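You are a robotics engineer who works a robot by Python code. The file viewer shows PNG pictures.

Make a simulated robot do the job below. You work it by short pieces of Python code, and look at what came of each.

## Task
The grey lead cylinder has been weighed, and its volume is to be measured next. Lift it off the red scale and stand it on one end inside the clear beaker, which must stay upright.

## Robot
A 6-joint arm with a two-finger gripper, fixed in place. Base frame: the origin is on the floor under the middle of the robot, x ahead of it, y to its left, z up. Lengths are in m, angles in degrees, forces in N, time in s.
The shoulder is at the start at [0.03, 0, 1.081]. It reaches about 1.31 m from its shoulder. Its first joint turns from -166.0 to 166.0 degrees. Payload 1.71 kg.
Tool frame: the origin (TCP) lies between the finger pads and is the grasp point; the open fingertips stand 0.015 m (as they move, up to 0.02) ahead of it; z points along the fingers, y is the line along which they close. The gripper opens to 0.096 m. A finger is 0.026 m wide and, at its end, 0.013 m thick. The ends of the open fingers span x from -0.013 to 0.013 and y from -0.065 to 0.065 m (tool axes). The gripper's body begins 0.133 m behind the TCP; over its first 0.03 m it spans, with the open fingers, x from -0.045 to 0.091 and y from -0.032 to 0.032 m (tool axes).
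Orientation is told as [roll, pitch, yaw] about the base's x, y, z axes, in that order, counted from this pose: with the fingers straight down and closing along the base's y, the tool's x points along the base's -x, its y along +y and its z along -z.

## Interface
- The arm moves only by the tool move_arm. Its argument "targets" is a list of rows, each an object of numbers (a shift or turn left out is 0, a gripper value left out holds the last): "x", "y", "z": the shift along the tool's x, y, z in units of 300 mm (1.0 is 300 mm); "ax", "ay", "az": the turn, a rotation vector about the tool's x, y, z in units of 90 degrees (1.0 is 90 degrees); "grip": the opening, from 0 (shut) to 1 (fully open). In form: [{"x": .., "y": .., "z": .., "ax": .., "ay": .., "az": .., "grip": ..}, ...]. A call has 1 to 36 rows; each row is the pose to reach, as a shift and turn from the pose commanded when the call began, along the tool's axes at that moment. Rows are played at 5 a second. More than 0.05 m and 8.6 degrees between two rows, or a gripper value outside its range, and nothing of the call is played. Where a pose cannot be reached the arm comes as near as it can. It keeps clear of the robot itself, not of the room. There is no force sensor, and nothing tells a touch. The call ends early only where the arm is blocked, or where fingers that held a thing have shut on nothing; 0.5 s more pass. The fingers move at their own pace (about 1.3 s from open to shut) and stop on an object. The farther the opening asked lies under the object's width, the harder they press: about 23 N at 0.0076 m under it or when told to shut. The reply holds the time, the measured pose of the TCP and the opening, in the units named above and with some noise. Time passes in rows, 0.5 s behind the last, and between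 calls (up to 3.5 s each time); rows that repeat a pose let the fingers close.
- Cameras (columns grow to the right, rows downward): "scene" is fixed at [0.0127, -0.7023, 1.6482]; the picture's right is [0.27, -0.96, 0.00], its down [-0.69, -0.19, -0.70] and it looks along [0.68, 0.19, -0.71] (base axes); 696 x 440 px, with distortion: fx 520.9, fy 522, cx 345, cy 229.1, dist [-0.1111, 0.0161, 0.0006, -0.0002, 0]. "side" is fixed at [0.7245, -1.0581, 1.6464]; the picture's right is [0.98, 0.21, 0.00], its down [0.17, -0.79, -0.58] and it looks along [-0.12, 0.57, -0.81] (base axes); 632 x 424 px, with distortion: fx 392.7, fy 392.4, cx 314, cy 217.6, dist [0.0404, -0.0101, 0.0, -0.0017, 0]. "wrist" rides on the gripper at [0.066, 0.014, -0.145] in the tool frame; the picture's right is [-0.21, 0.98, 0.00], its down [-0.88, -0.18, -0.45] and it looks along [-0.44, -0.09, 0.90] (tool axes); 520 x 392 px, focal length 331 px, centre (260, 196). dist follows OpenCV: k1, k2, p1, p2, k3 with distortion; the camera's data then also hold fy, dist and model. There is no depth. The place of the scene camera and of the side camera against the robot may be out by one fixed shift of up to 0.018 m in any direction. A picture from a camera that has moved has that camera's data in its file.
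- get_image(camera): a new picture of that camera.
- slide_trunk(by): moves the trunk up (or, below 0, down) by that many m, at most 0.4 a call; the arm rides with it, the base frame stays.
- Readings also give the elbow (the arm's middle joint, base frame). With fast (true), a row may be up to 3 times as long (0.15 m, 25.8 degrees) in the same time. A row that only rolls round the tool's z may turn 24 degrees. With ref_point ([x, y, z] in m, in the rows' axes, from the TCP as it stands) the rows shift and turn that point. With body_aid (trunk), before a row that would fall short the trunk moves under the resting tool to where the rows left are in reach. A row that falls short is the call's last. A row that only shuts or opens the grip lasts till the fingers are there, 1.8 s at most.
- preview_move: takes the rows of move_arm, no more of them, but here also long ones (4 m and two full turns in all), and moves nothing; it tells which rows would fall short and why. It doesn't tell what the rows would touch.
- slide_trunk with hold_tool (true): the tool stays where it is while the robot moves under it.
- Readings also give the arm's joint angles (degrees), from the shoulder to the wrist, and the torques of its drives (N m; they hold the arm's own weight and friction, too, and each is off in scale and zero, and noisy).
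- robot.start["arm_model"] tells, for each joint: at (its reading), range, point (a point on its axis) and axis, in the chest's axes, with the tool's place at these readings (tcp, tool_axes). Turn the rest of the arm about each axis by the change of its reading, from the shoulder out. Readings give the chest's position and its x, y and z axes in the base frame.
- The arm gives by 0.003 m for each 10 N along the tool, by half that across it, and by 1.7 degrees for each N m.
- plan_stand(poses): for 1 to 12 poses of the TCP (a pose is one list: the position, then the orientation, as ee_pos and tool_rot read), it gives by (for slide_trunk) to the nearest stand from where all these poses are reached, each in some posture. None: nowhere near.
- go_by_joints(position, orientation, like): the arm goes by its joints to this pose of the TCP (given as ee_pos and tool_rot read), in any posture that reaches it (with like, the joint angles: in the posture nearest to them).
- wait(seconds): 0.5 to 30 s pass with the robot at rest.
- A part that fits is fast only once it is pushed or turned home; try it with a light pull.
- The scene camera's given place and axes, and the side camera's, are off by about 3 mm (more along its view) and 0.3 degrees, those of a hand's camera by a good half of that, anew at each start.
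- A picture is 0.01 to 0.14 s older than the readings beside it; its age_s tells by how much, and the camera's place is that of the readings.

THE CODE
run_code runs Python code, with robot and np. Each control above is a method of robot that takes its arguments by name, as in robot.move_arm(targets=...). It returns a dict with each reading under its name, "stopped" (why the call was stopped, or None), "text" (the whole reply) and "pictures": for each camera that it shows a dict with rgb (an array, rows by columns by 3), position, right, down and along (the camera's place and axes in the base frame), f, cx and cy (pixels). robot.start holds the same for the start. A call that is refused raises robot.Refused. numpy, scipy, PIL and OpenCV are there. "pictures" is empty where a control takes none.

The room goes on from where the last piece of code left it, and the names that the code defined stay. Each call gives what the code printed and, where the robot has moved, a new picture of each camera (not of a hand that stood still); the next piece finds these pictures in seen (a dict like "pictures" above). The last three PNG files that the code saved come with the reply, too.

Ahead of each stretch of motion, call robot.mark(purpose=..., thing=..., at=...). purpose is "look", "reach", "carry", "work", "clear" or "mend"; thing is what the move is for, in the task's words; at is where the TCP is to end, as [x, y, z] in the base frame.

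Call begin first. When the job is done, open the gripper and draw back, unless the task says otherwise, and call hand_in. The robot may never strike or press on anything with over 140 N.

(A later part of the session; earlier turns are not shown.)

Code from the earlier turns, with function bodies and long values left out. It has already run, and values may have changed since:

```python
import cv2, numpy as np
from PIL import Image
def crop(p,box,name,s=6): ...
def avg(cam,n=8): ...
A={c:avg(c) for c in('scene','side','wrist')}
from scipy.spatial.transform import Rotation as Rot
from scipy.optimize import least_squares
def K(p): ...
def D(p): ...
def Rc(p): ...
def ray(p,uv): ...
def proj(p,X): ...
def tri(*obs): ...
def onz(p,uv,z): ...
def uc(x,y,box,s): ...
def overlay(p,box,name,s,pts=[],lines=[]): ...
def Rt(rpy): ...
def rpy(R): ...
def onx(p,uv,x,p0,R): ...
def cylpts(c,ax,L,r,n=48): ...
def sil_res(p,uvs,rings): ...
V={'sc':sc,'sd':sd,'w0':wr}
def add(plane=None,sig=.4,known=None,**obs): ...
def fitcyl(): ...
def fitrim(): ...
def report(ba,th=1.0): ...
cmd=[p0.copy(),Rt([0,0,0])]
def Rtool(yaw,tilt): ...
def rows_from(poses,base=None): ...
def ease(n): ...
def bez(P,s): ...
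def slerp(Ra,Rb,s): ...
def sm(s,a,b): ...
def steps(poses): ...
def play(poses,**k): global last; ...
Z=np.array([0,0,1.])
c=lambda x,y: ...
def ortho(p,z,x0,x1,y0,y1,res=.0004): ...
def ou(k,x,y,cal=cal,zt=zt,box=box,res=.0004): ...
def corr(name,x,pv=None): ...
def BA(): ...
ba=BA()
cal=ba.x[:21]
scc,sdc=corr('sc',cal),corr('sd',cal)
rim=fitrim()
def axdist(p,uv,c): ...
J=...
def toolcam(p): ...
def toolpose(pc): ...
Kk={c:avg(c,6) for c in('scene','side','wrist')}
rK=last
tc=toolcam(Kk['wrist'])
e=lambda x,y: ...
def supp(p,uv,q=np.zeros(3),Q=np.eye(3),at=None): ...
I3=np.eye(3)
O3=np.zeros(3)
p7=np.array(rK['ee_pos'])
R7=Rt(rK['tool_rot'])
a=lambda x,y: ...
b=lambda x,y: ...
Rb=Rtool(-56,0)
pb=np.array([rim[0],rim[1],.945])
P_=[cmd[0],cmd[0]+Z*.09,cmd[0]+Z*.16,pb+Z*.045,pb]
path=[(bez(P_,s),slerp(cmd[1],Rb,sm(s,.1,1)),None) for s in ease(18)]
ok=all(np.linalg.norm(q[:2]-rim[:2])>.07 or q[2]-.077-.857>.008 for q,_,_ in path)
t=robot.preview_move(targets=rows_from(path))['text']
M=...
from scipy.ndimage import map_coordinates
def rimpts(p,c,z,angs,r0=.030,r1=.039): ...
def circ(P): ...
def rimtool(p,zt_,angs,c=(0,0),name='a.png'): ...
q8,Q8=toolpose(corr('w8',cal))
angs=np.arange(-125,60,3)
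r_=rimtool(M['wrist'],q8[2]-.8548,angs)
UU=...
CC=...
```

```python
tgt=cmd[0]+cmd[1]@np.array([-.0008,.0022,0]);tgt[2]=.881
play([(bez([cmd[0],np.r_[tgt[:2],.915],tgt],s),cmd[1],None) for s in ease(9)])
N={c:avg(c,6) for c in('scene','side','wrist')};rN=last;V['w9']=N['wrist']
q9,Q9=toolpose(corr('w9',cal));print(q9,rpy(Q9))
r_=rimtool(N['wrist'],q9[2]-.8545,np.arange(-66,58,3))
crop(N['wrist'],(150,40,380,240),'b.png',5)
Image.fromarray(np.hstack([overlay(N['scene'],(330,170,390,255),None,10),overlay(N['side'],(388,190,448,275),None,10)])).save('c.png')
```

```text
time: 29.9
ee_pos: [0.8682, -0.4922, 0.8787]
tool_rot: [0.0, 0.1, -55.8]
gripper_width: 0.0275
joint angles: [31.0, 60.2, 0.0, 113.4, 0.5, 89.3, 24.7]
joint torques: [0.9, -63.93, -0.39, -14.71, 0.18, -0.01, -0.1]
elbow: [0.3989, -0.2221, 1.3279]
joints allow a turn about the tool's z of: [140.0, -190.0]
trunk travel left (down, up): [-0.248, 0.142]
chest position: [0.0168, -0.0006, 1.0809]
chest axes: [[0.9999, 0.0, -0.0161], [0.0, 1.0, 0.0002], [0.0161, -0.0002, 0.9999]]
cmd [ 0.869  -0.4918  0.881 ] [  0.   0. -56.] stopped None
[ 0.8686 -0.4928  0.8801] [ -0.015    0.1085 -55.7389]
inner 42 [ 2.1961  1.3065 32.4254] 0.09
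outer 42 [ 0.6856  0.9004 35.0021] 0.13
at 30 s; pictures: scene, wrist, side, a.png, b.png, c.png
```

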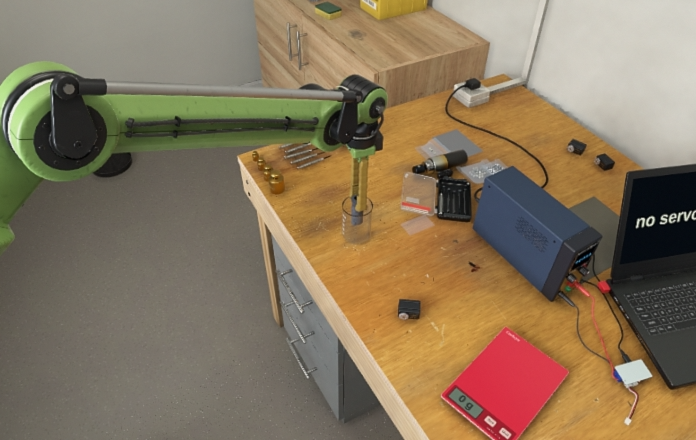

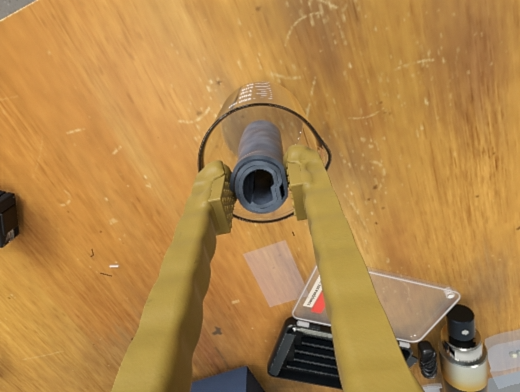

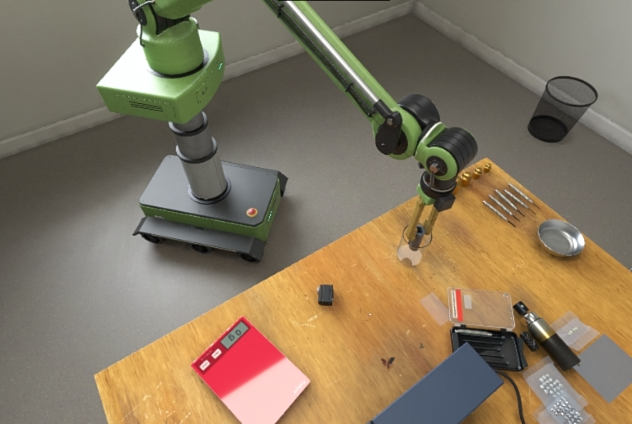

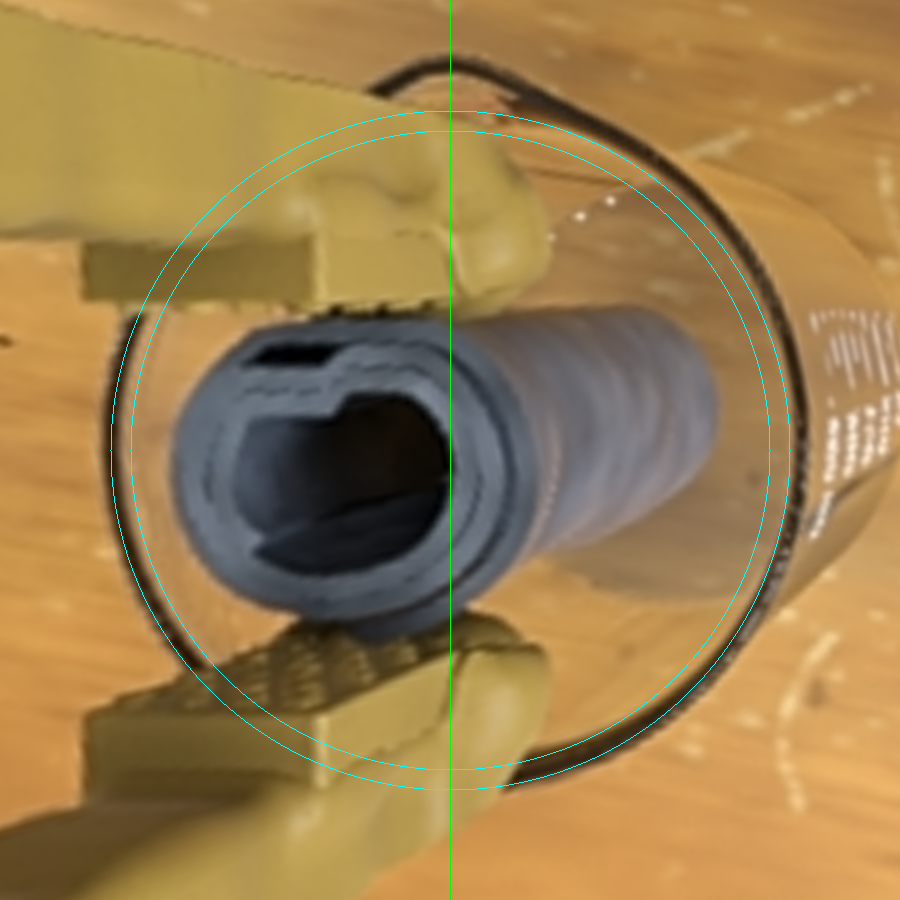

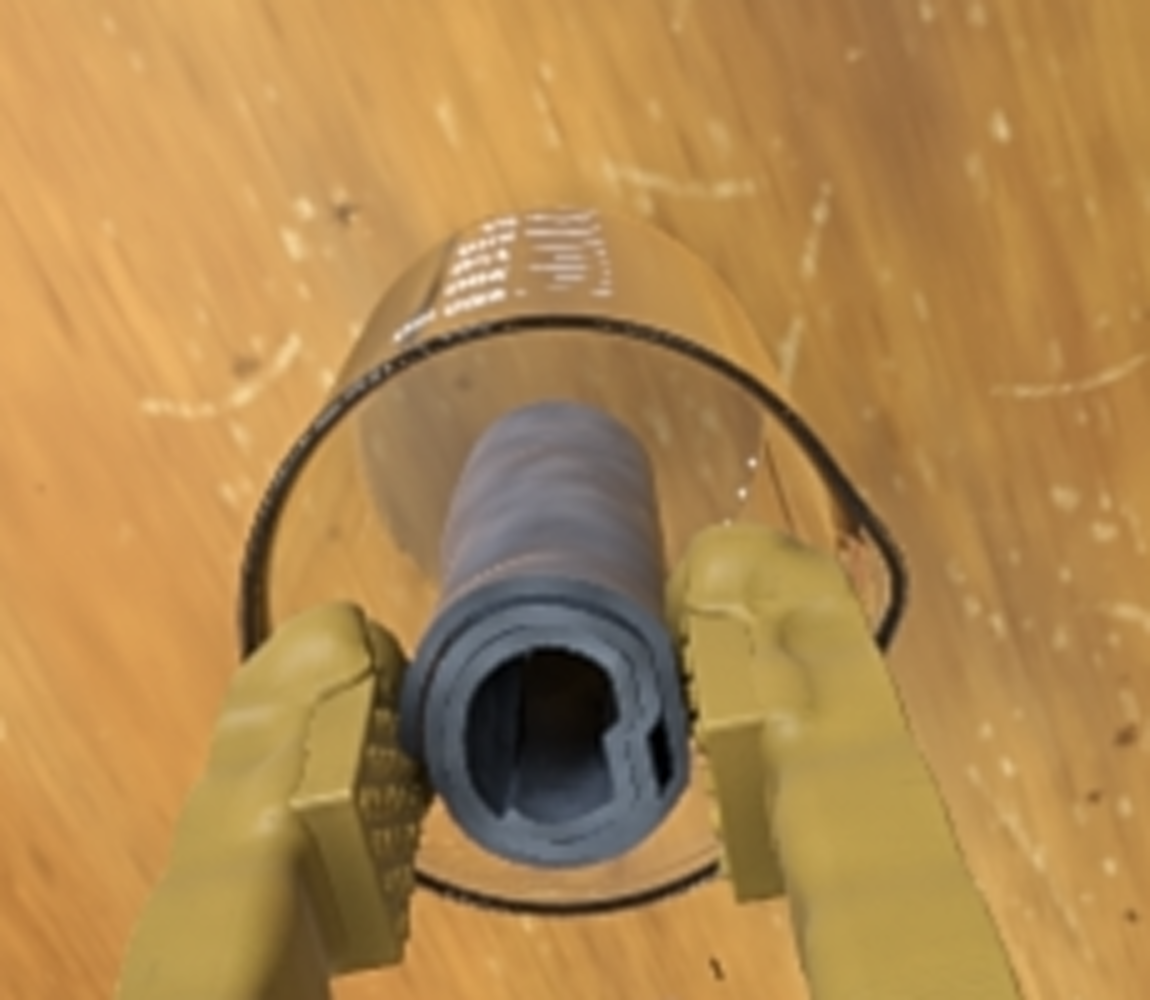

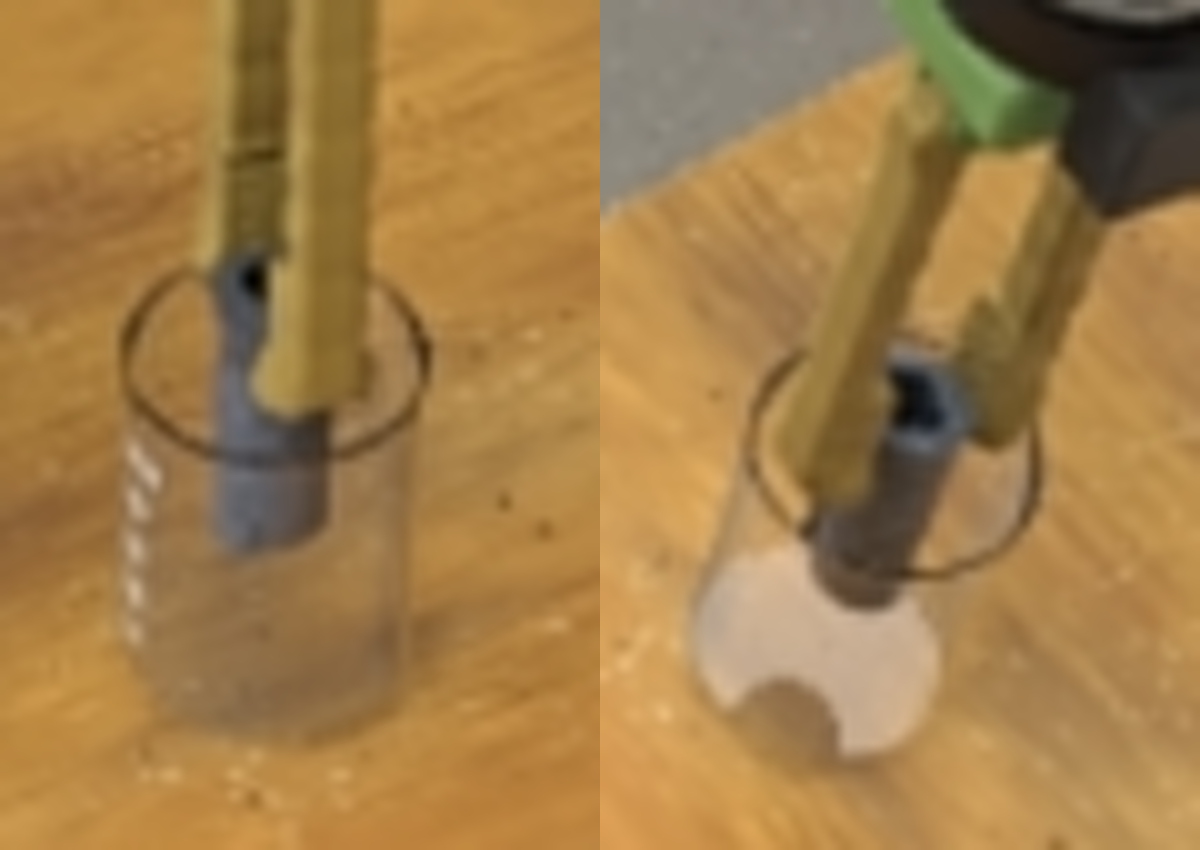

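```python
ZT=ba.x[21]
ref=corr('w9',cal)
def gray(p):
    g=p['rgb'].astype(np.float32).mean(2);g=g/cv2.GaussianBlur(g,(0,0),8);return np.clip(128+(g-1)*500,0,255).astype(np.uint8)
def refine(p):
    V['wx']=p;c0=corr('wx',cal)
    m=np.zeros((392,520),np.uint8);m[25:170,50:175]=1;m[170:290,50:140]=1;m[15:60,175:460]=1;m[60:240,365:480]=1
    k=cv2.goodFeaturesToTrack(gray(ref),120,.03,8,mask=m)
    X=np.array([onz(ref,u,ZT) for u in k[:,0]]);g=proj(c0,X).astype(np.float32)[:,None]
    k2,st,_=cv2.calcOpticalFlowPyrLK(gray(ref),gray(p),k,g.copy(),winSize=(13,13),maxLevel=1,flags=cv2.OPTFLOW_USE_INITIAL_FLOW)
    ok=(st[:,0]==1)&(np.linalg.norm(k2-g,axis=2)[:,0]<6)
    def mk(x):
        Rm=Rot.from_rotvec(x[3:]).as_matrix()@Rc(c0);return dict(c0,position=c0['position']+x[:3],right=Rm[0],down=Rm[1],along=Rm[2])
    o=least_squares(lambda x:(proj(mk(x),X[ok])-k2[ok,0]).ravel(),np.zeros(6),x_scale=.001,loss='cauchy',f_scale=.3)
    return mk(o.x),ok.sum(),np.median(abs(o.fun))
def fixedc(P,r):
    o=least_squares(lambda x:np.linalg.norm(P[:,:2]-x,axis=1)-r,circ(P)[0][:2],loss='cauchy',f_scale=.0002,x_scale=.001);return o.x
def monitor(W):
    c,n,e=refine(W['wrist']);q,Q=toolpose(c);print('tool by table',q,rpy(Q),n,round(e,2))
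    tc=toolcam(W['wrist']);zt_=q[2]-.8545
    U=rimpts(tc,(0,0),zt_,np.arange(-56,56,2));P=np.array([onz(tc,u,zt_) for u in U[:,1]])
    cc=fixedc(P,.035);print('rim in tool mm',cc*1000,'world',q+Q@np.r_[cc,zt_])
    for k,p,an in(('scene',scc,np.r_[95:150:4,250:305:4]),('side',sdc,np.r_[150:185:4,290:360:4])):
        out=[]
        for im in(A[k],W[k]):
            U=rimpts(p|{'rgb':im['rgb']},rim,rim[2],an,.028,.041)
            out.append(np.array([onz(p,u,rim[2]) for u in U.mean(1)]) if len(U)>4 else None)
        if out[1] is not None: print(k,'rim moved mm',(fixedc(out[1],.0346)-fixedc(out[0],.0346))*1000)
    im=ortho(tc,zt_,-.045,.045,-.045,.045,res=.0001)
    cv2.circle(im,(450,450),350,(0,255,255),1);Image.fromarray(im).save('a.png')
    Image.fromarray(np.hstack([overlay(W['scene'],(330,170,390,255),None,10),overlay(W['side'],(388,190,448,275),None,10)])).save('c.png')
    return cc
def look(): return {c:avg(c,6) for c in('scene','side','wrist')}
monitor(N)
tgt=cmd[0]+cmd[1]@np.array([.0004,.0010,0]);tgt[2]=.863
play([(bez([cmd[0],np.r_[tgt[:2],.878],np.r_[tgt[:2],.87],tgt],s),cmd[1],None) for s in ease(8)])
O1=look();rO1=last;cc=monitor(O1)
```

```text
tool by table [ 0.8686 -0.4928  0.8801] [ -0.015    0.1085 -55.7389] 120 0.0
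rim in tool mm [0.6971 0.8564] world [ 0.8689 -0.4917  0.8545]
scene rim moved mm [0.3177 0.1084]
side rim moved mm [-2.1642  0.0218]
time: 31.6
ee_pos: [0.869, -0.4893, 0.8632]
tool_rot: [0.0, 0.1, -55.8]
gripper_width: 0.0275
joint angles: [30.9, 61.1, 0.0, 114.7, 0.5, 89.3, 24.9]
joint torques: [1.51, -64.67, -0.56, -14.55, -0.01, 0.04, -0.04]
elbow: [0.4044, -0.2235, 1.3229]
joints allow a turn about the tool's z of: [140.0, -190.0]
trunk travel left (down, up): [-0.248, 0.142]
chest position: [0.0168, -0.0006, 1.0809]
chest axes: [[0.9999, 0.0, -0.0161], [0.0, 1.0, 0.0002], [0.0161, -0.0002, 0.9999]]
cmd [ 0.8696 -0.4909  0.863 ] [  0.   0. -56.] stopped None
tool by table [ 0.8693 -0.4909  0.8635] [ -0.0305   0.1133 -55.7413] 120 0.05
rim in tool mm [-0.4936 -0.91  ] world [ 0.8689 -0.4918  0.8545]
scene rim moved mm [-0.0734 -0.1071]
side rim moved mm [-0.4444 -0.5794]
at 32 s; pictures: scene, wrist, side, a.png, c.png
```

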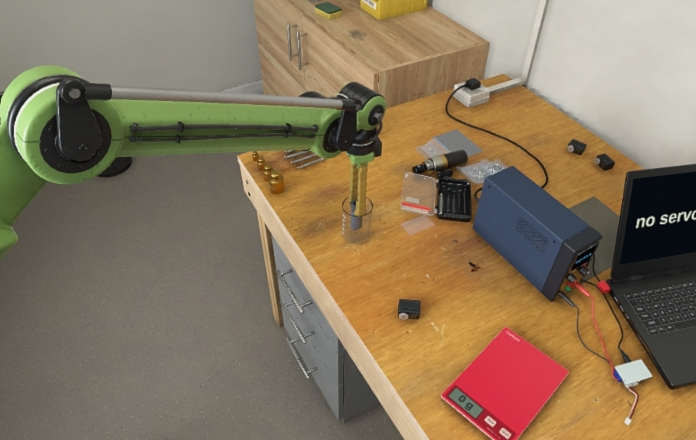

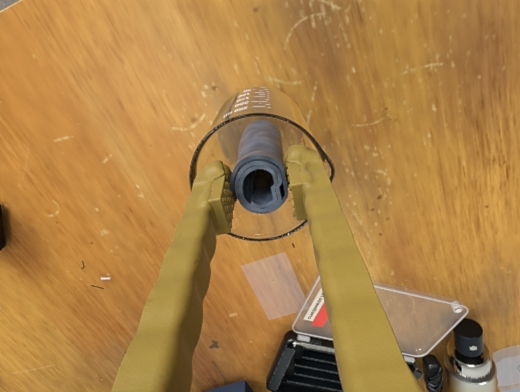

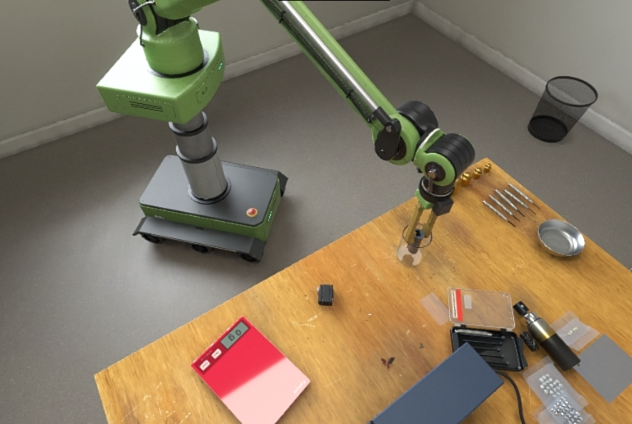

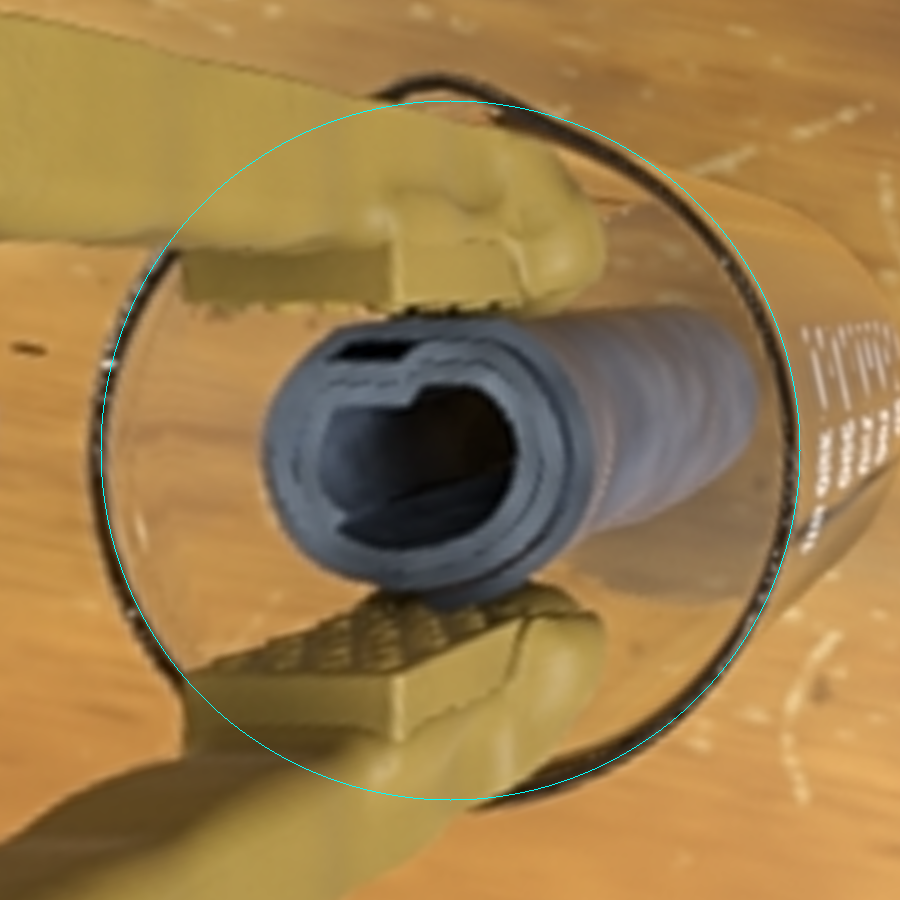

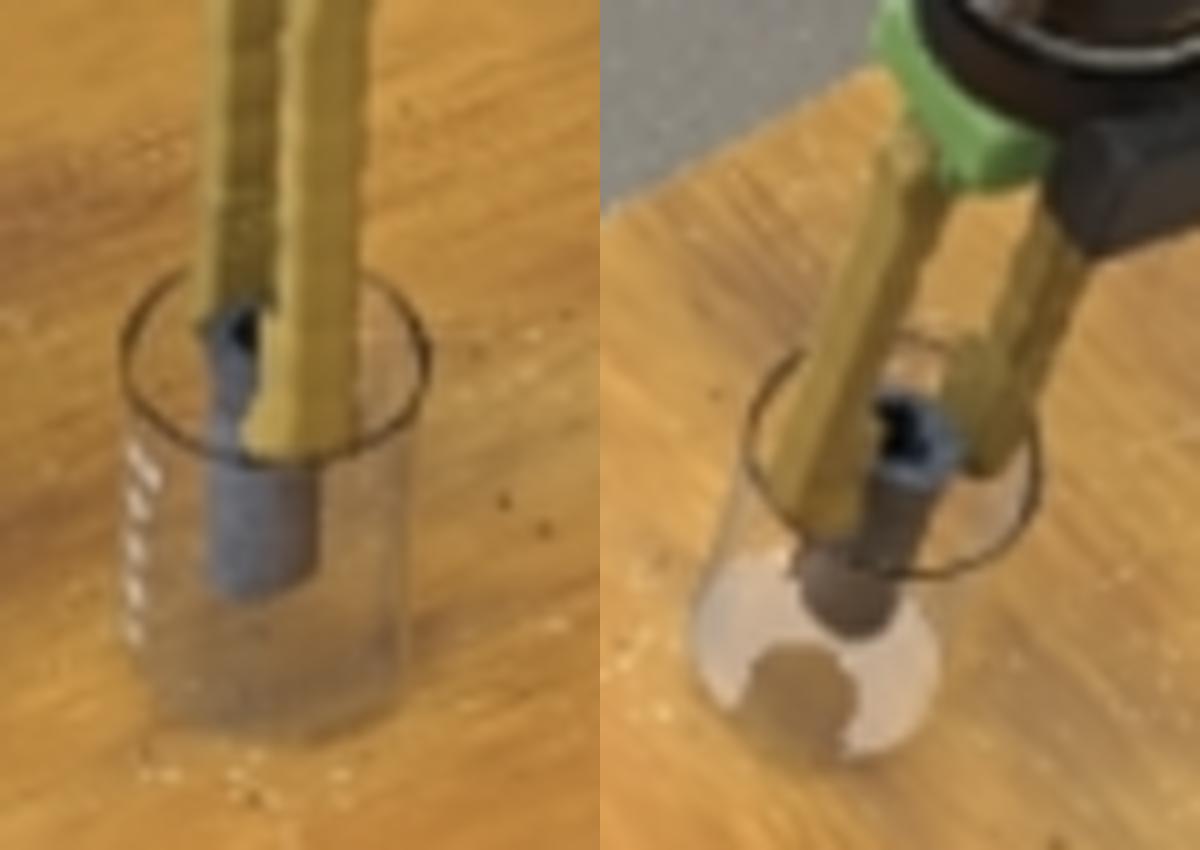

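```python
tgt=cmd[0]+cmd[1]@np.array([-.0003,-.0004,.006])
play([(bez([cmd[0],tgt],s),cmd[1],None) for s in ease(3)])
O2=look();rO2=last;cc=monitor(O2)
```

```text
time: 32.5
ee_pos: [0.8681, -0.4921, 0.8576]
tool_rot: [0.0, 0.1, -55.8]
gripper_width: 0.0275
joint angles: [30.9, 61.5, 0.0, 115.1, 0.5, 89.3, 24.9]
joint torques: [1.48, -63.89, -0.47, -13.74, 0.13, 0.05, -0.1]
elbow: [0.4072, -0.2257, 1.3183]
joints allow a turn about the tool's z of: [140.0, -190.0]
trunk travel left (down, up): [-0.248, 0.142]
chest position: [0.0168, -0.0006, 1.0809]
chest axes: [[0.9999, 0.0, -0.0161], [0.0, 1.0, 0.0002], [0.0161, -0.0002, 0.9999]]
cmd [ 0.8694 -0.4914  0.857 ] [  0.   0. -56.] stopped None
tool by table [ 0.8694 -0.4913  0.8573] [ -0.0512   0.1302 -55.7402] 120 0.06
rim in tool mm [-0.104 -0.964] world [ 0.8686 -0.4919  0.8545]
scene rim moved mm [-0.0518 -0.1059]
side rim moved mm [-0.7085 -0.7791]
at 33 s; pictures: scene, wrist, side, a.png, c.png
```

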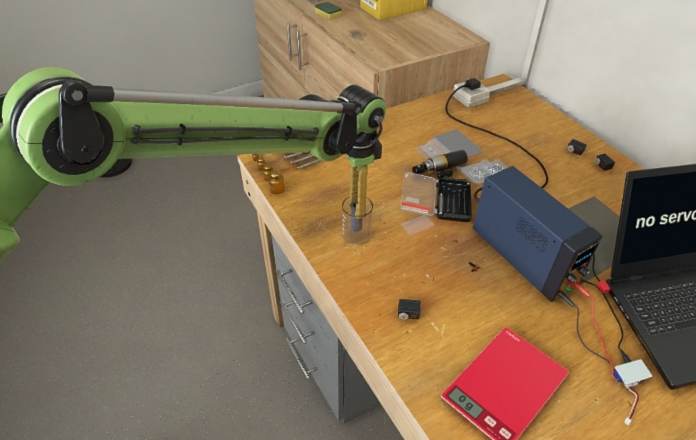

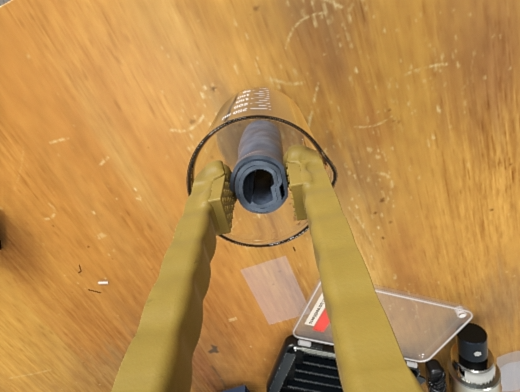

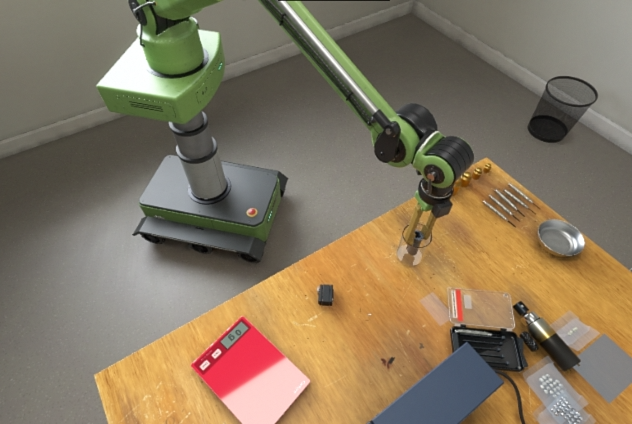

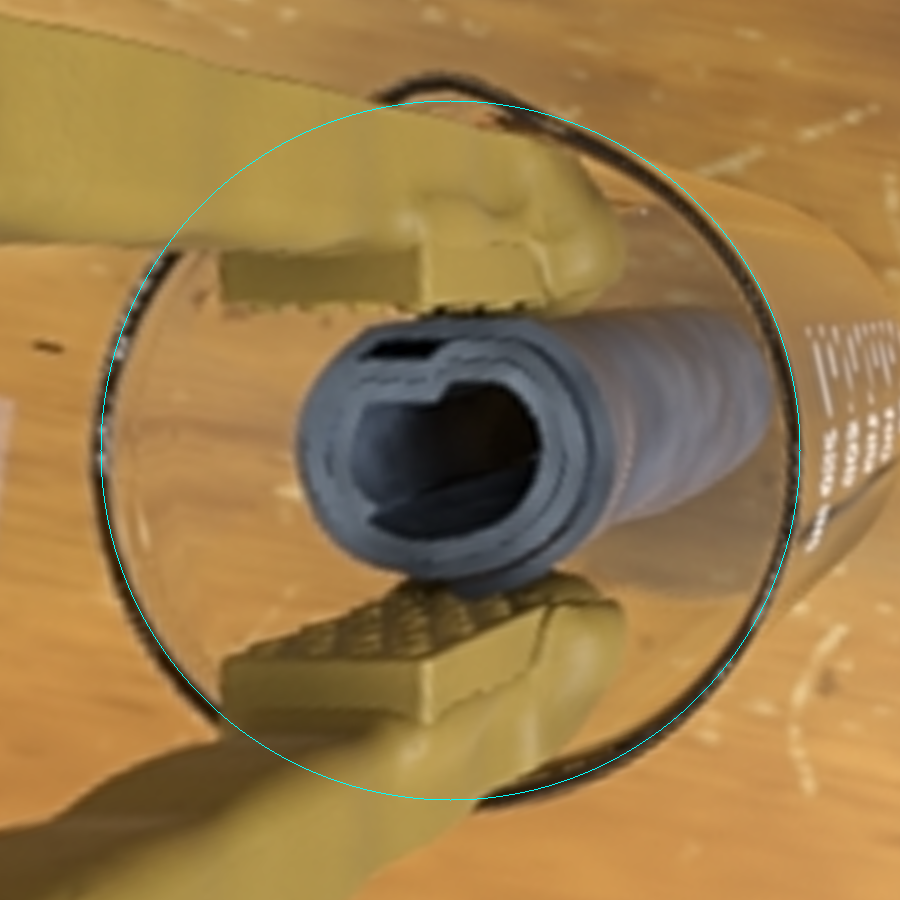

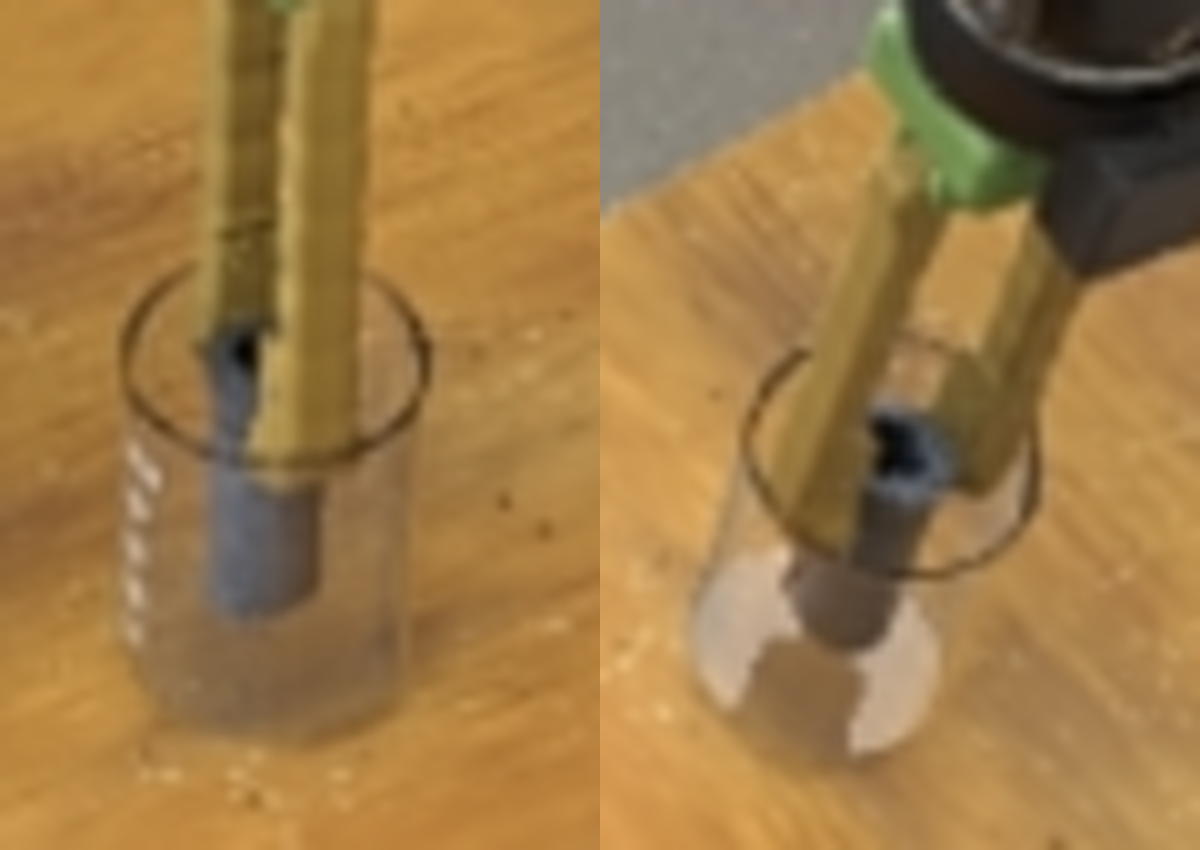

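```python
tgt=cmd[0]+cmd[1]@np.array([-.0001,-.0004,.007])
play([(bez([cmd[0],tgt],s),cmd[1],None) for s in ease(3)])
O3=look();rO3=last;cc=monitor(O3)
```

```text
time: 33.6
ee_pos: [0.8681, -0.491, 0.8504]
tool_rot: [0.0, 0.1, -55.8]
gripper_width: 0.0275
joint angles: [30.9, 62.0, 0.0, 115.6, 0.5, 89.3, 24.9]
joint torques: [1.93, -62.39, -0.17, -13.0, -0.13, 0.19, -0.17]
elbow: [0.4085, -0.2243, 1.3134]
joints allow a turn about the tool's z of: [140.0, -190.0]
trunk travel left (down, up): [-0.248, 0.142]
chest position: [0.0167, -0.0005, 1.0809]
chest axes: [[0.9999, 0.0, -0.016], [0.0, 1.0, 0.0001], [0.016, -0.0001, 0.9999]]
cmd [ 0.8692 -0.4917  0.85  ] [  0.   0. -56.] stopped None
tool by table [ 0.8693 -0.4913  0.8502] [ -0.0512   0.1161 -55.7463] 120 0.08
rim in tool mm [-0.0539 -0.9568] world [ 0.8686 -0.4919  0.8545]
scene rim moved mm [0.2065 0.1108]
side rim moved mm [-0.5168 -0.2654]
at 34 s; pictures: scene, wrist, side, a.png, c.png
```

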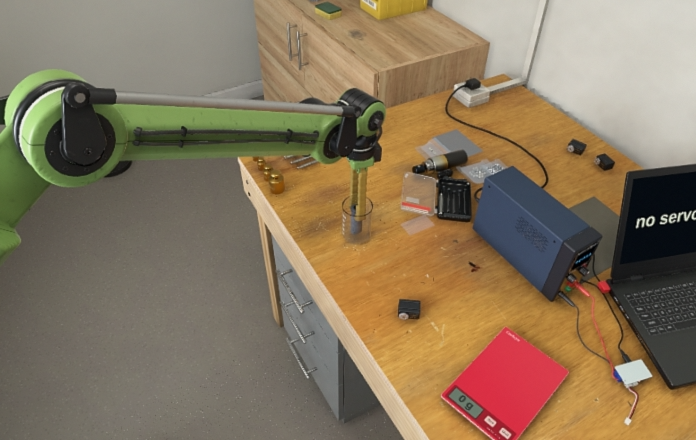

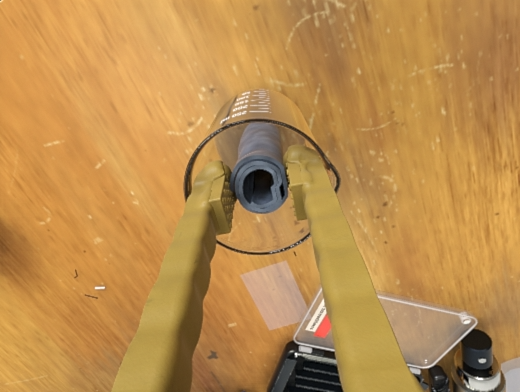

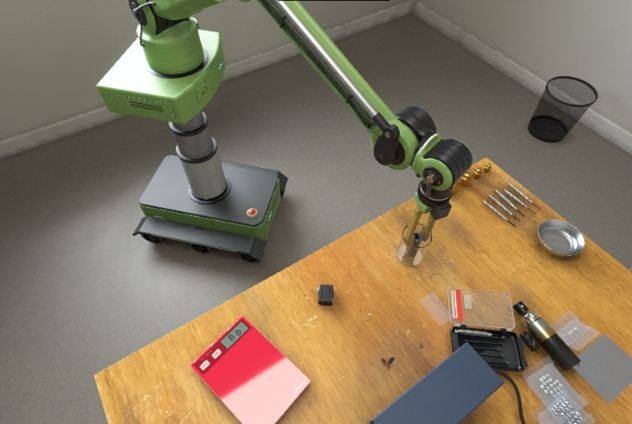

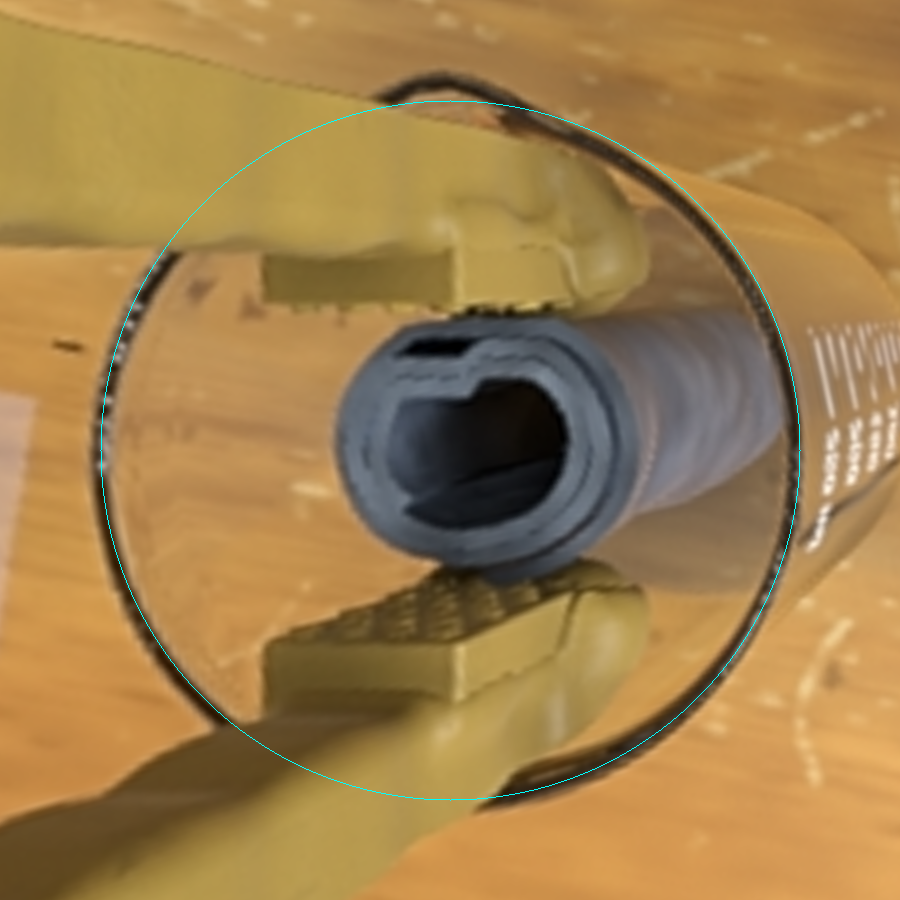

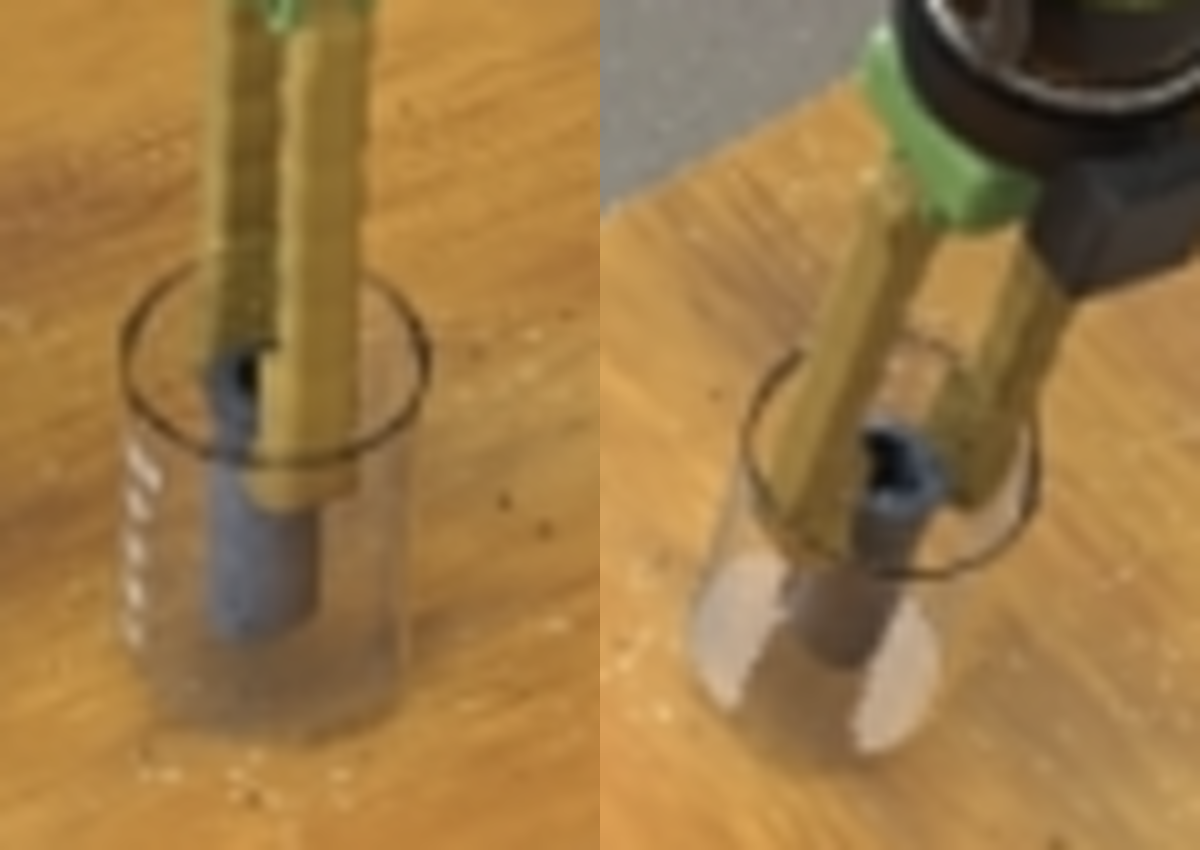

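```python
for i in range(2):
    r=robot.wait(seconds=.5);print(r['joint torques'],r['chest position'],r['chest axes'][2],r['gripper_width'])
for nm,W in(('N',N),('O1',O1),('O2',O2),('O3',O3)):
    c,n,e=refine(W['wrist']);q,Q=toolpose(c);tc=toolcam(W['wrist']);zt_=q[2]-.8552
    U=rimpts(tc,(0,0),zt_,np.r_[-50:50:2,160:215:2]);out=[]
    for j in(0,1):
        x,s=circ(np.array([onz(tc,u,zt_) for u in U[:,j]]));out+= [x*1000,(q+Q@np.r_[x[:2],zt_])[:2]*1000]
    print(nm,*out)
# beaker movement, seen by its printed marks in the fixed scene camera and its rim in the side camera
def shift(a,b,box):
    x0,y0,x1,y1=box;ga=a['rgb'].astype(float).mean(2);gb=b['rgb'].astype(float).mean(2)
    yy,xx=np.mgrid[y0:y1,x0:x1]
    o=least_squares(lambda x:(map_coordinates(gb,[yy+x[1],xx+x[0]],order=3)*x[2]+x[3]-ga[yy,xx]).ravel(),[0,0,1,0],diff_step=None,x_scale=[.1,.1,.1,10]);return o.x[:2]
for nm,W in(('M',M),('N',N),('O1',O1),('O2',O2),('O3',O3)):
    print(nm,shift(A['scene'],W['scene'],(340,207,348,236)),shift(A['side'],W['side'],(426,241,434,249)))
```

```text
[1.83, -63.09, -0.73, -13.36, -0.06, 0.06, -0.09] [0.0167, -0.0005, 1.0809] [0.016, -0.0001, 0.9999] 0.0275
[2.13, -63.86, -0.4, -13.04, 0.03, 0.03, -0.17] [0.0167, -0.0005, 1.0809] [0.016, -0.0001, 0.9999] 0.0275
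N [ 0.9149  1.2469 33.6294] [ 869.0865 -491.3358] [ 0.7827  0.9262 35.0029] [ 868.8959 -491.6257]
O1 [-0.3009 -0.5065 33.7775] [ 869.0855 -491.4414] [-0.4609 -0.8451 35.063 ] [ 868.8956 -491.7644]
O2 [-0.0107 -0.5824 33.8291] [ 868.8852 -491.6253] [-0.1356 -0.8853 35.1298] [ 868.7052 -491.899 ]
O3 [ 0.0074 -0.4568 33.897 ] [ 868.9648 -491.5426] [-0.0997 -0.8419 35.1163] [ 868.7066 -491.8478]
M [ 0.0003 -0.02  ] [ 0.0833 -0.0313]
N [ 0.0061 -0.0164] [ 0.0914 -0.0511]
O1 [0.0026 0.0026] [ 0.103  -0.1147]
O2 [-0.0068  0.0404] [ 0.1532 -0.2381]
O3 [-0.0362  0.0569] [ 0.1565 -0.2191]
at 35 s; pictures: scene, wrist, side
```

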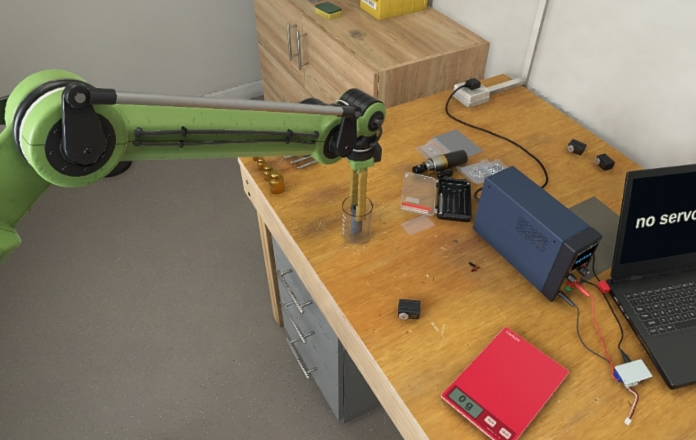

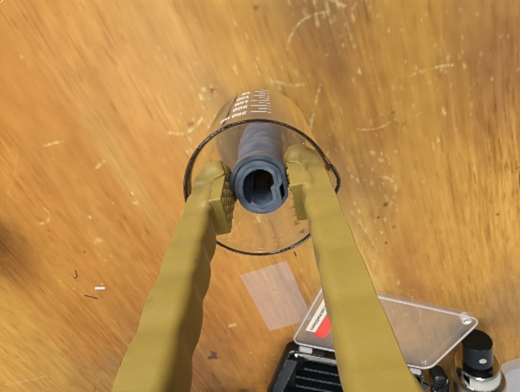

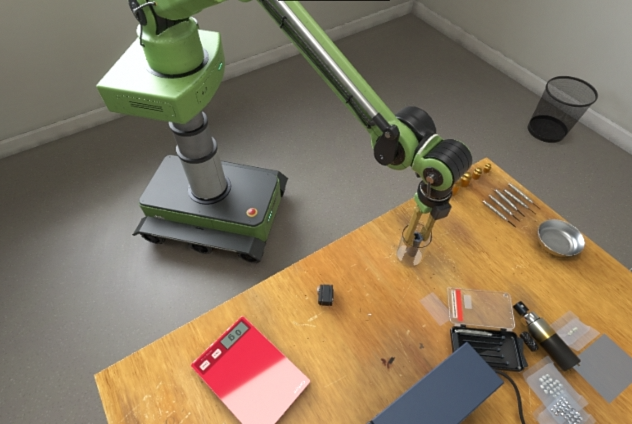

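```python
tgt=cmd[0]+Z*.003
robot.mark(purpose='look',thing='clear beaker',at=[float(v) for v in tgt])
play([(bez([cmd[0],tgt],s),cmd[1],None) for s in ease(2)])
O4=look();rO4=last;cc=monitor(O4)
def bshift(W): print('beaker px',shift(A['scene'],W['scene'],(340,207,348,236)),shift(A['side'],W['side'],(426,241,434,249)))
bshift(O4)
print('in wrist',shift(O3['wrist'],O4['wrist'],(215,100,300,135)))
```

```text
time: 35.5
ee_pos: [0.8674, -0.4917, 0.8529]
tool_rot: [0.0, 0.1, -55.8]
gripper_width: 0.0275
joint angles: [30.9, 61.7, 0.0, 115.6, 0.5, 89.3, 24.9]
joint torques: [1.63, -64.4, -0.21, -14.54, 0.11, 0.02, -0.13]
elbow: [0.4083, -0.2269, 1.3171]
joints allow a turn about the tool's z of: [140.0, -190.0]
trunk travel left (down, up): [-0.248, 0.142]
chest position: [0.0168, -0.0006, 1.0809]
chest axes: [[0.9999, 0.0, -0.0161], [0.0, 1.0, 0.0002], [0.0161, -0.0002, 0.9999]]
cmd [ 0.8692 -0.4917  0.853 ] [  0.   0. -56.] stopped None
tool by table [ 0.8686 -0.4908  0.8527] [ -0.0472   0.0956 -55.7504] 120 0.08
rim in tool mm [-0.582  -1.3084] world [ 0.8679 -0.4921  0.8545]
scene rim moved mm [4.5073 1.4258]
side rim moved mm [-1.2652  1.299 ]
beaker px [-0.2111 -0.5828] [-0.0306 -0.8343]
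in wrist [-0.1281  0.1781]
at 36 s; pictures: scene, wrist, side, a.png, c.png
```

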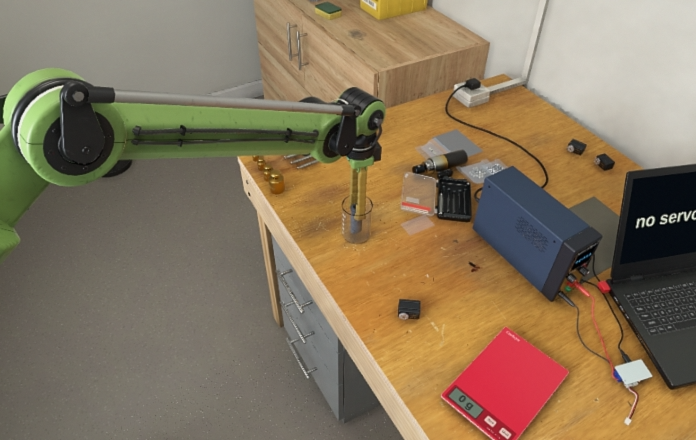

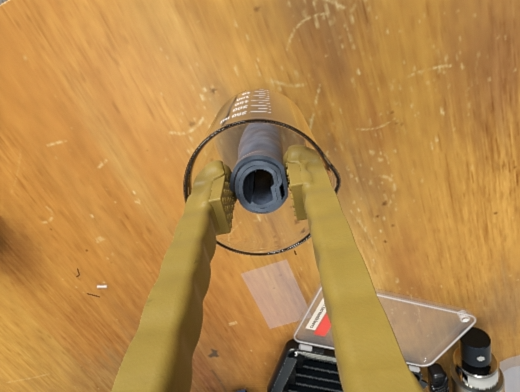

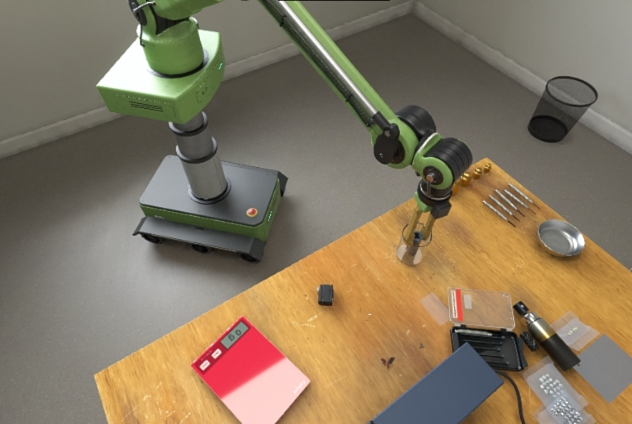

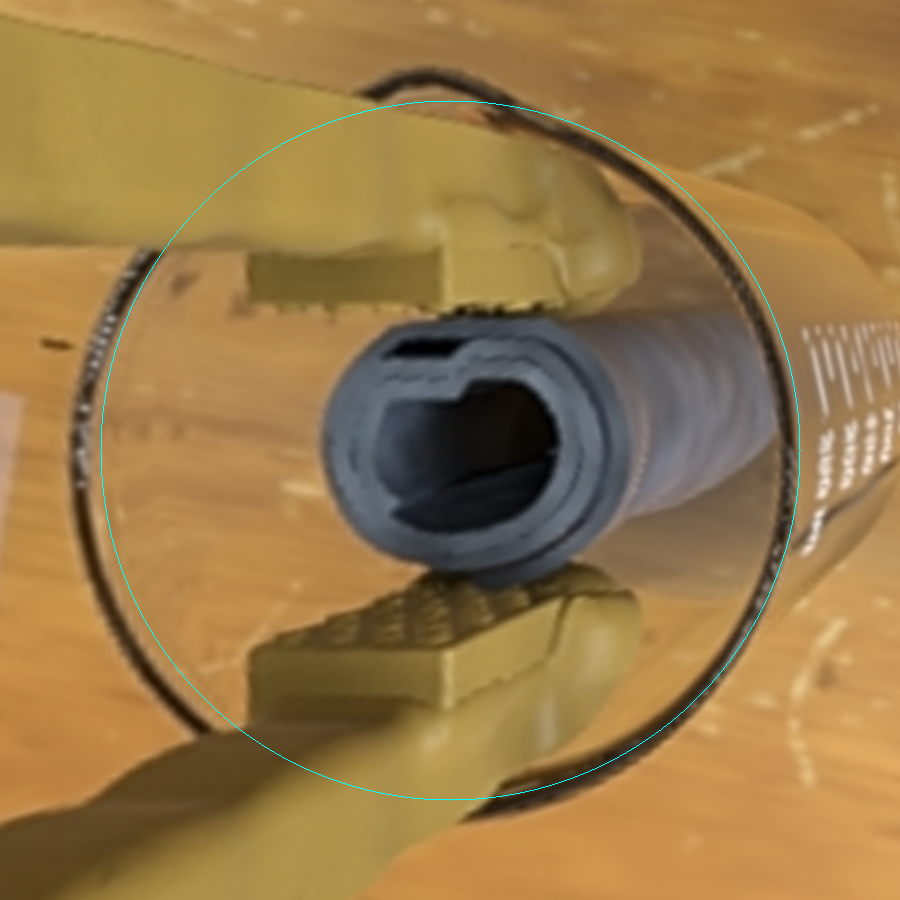

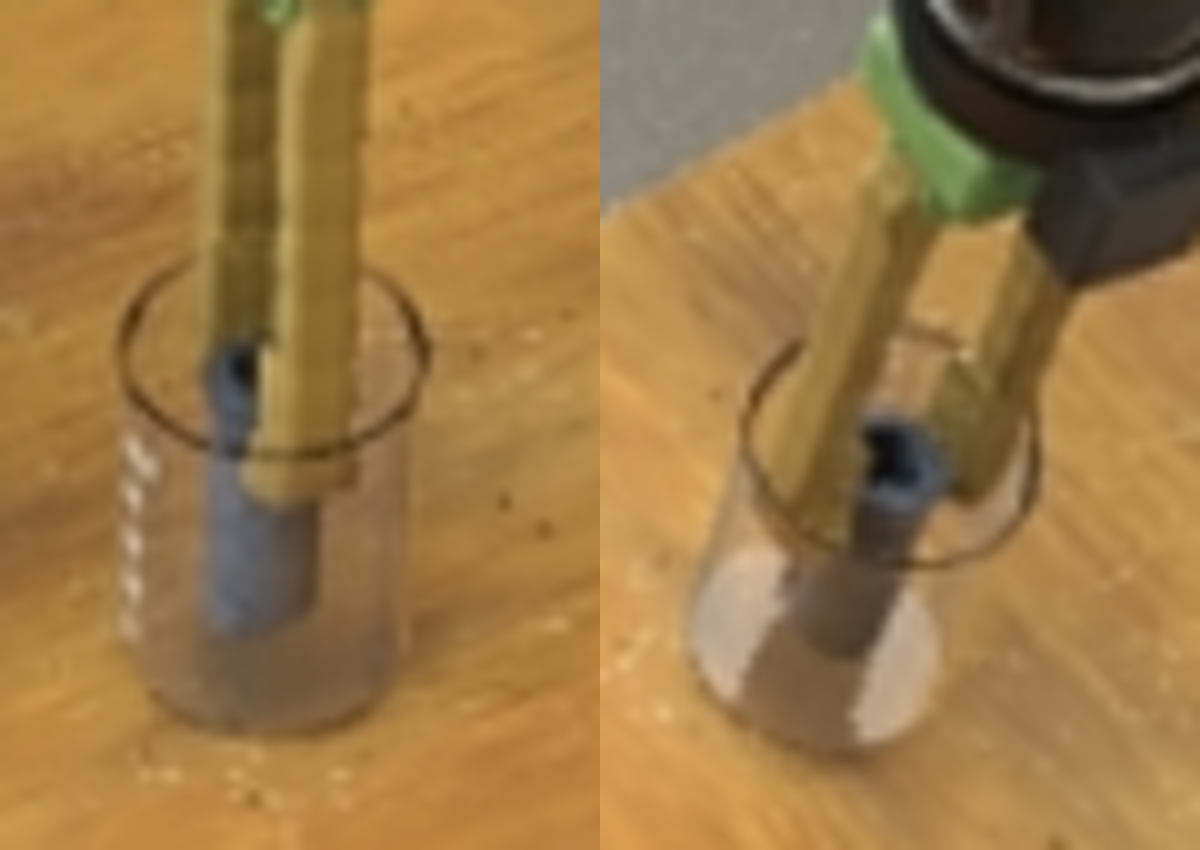

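```python
robot.mark(purpose='mend',thing='clear beaker',at=[float(v) for v in cmd[0]])
r=robot.wait(seconds=3);print(r['joint torques'],r['chest position'],r['chest axes'][2],r['gripper_width'])
O5=look();bshift(O5)
def wsh(a,b):
    print('near rim',shift(a['wrist'],b['wrist'],(215,112,300,130)),'far rim',shift(a['wrist'],b['wrist'],(225,240,305,262)),'R finger',shift(a['wrist'],b['wrist'],(292,178,312,222)),'L finger',shift(a['wrist'],b['wrist'],(203,192,228,230)),'cyl',shift(a['wrist'],b['wrist'],(240,162,284,208)))
wsh(O4,O5);wsh(N,O1);wsh(N,O2);wsh(N,O3);wsh(N,O5);wsh(Kk,N)
tc=toolcam(Kk['wrist']);e=lambda x,y:uc(x,y,(160,90),5)
for q in[(657,478),(638,360),(304,545),(322,425)]:print(onx(tc,e(*q),.0085,O3_ if False else np.zeros(3),np.eye(3))*1000)
crop(J['wrist'],(165,155,230,245),'a.png',11)
crop(J['wrist'],(295,132,360,222),'b.png',11)
crop(A['wrist'],(345,125,410,220),'c.png',11)
```

```text
[0.78, -65.19, -0.62, -13.99, 0.14, -0.09, -0.1] [0.0168, -0.0006, 1.0809] [0.0161, -0.0002, 0.9999] 0.0275
beaker px [-0.1905 -0.5809] [-0.0244 -0.8408]
near rim [-0.0201  0.0005] far rim [-0.0068 -0.0092] R finger [ 0.0224 -0.0075] L finger [-0.0017 -0.0019] cyl [ 0.0012 -0.0052]
near rim [ 2.9715 -1.7579] far rim [-0.6372 11.6991] R finger [-0.0339 -0.0961] L finger [-0.005   0.0635] cyl [-0.0081 -0.0043]
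near rim [ 4.072  -1.6019] far rim [ 0.001  15.4578] R finger [-0.15   -0.0072] L finger [-0.0013  0.0537] cyl [-0.0096  0.0048]
near rim [-2.4712 -0.4671] far rim [ 4.6659 -1.3096] R finger [-0.1874 -0.0003] L finger [0.0696 0.0888] cyl [-0.0021  0.003 ]
near rim [-5.5845  1.2722] far rim [-0.4739 -1.5699] R finger [-0.1773 -0.0303] L finger [0.0329 0.0659] cyl [-0.0108  0.0026]
near rim [-1.6952 15.5467] far rim [-9.5197  4.8267] R finger [ 0.1986 -0.1284] L finger [-0.0357 -0.163 ] cyl [-0.014   0.0081]
[  8.5     14.8993 -21.2222]
[ 8.5    15.3803  6.2924]
[  8.5    -15.1782 -21.2022]
[  8.5    -16.2877   5.536 ]
at 39 s; pictures: scene, wrist, side, a.png, b.png, c.png
```

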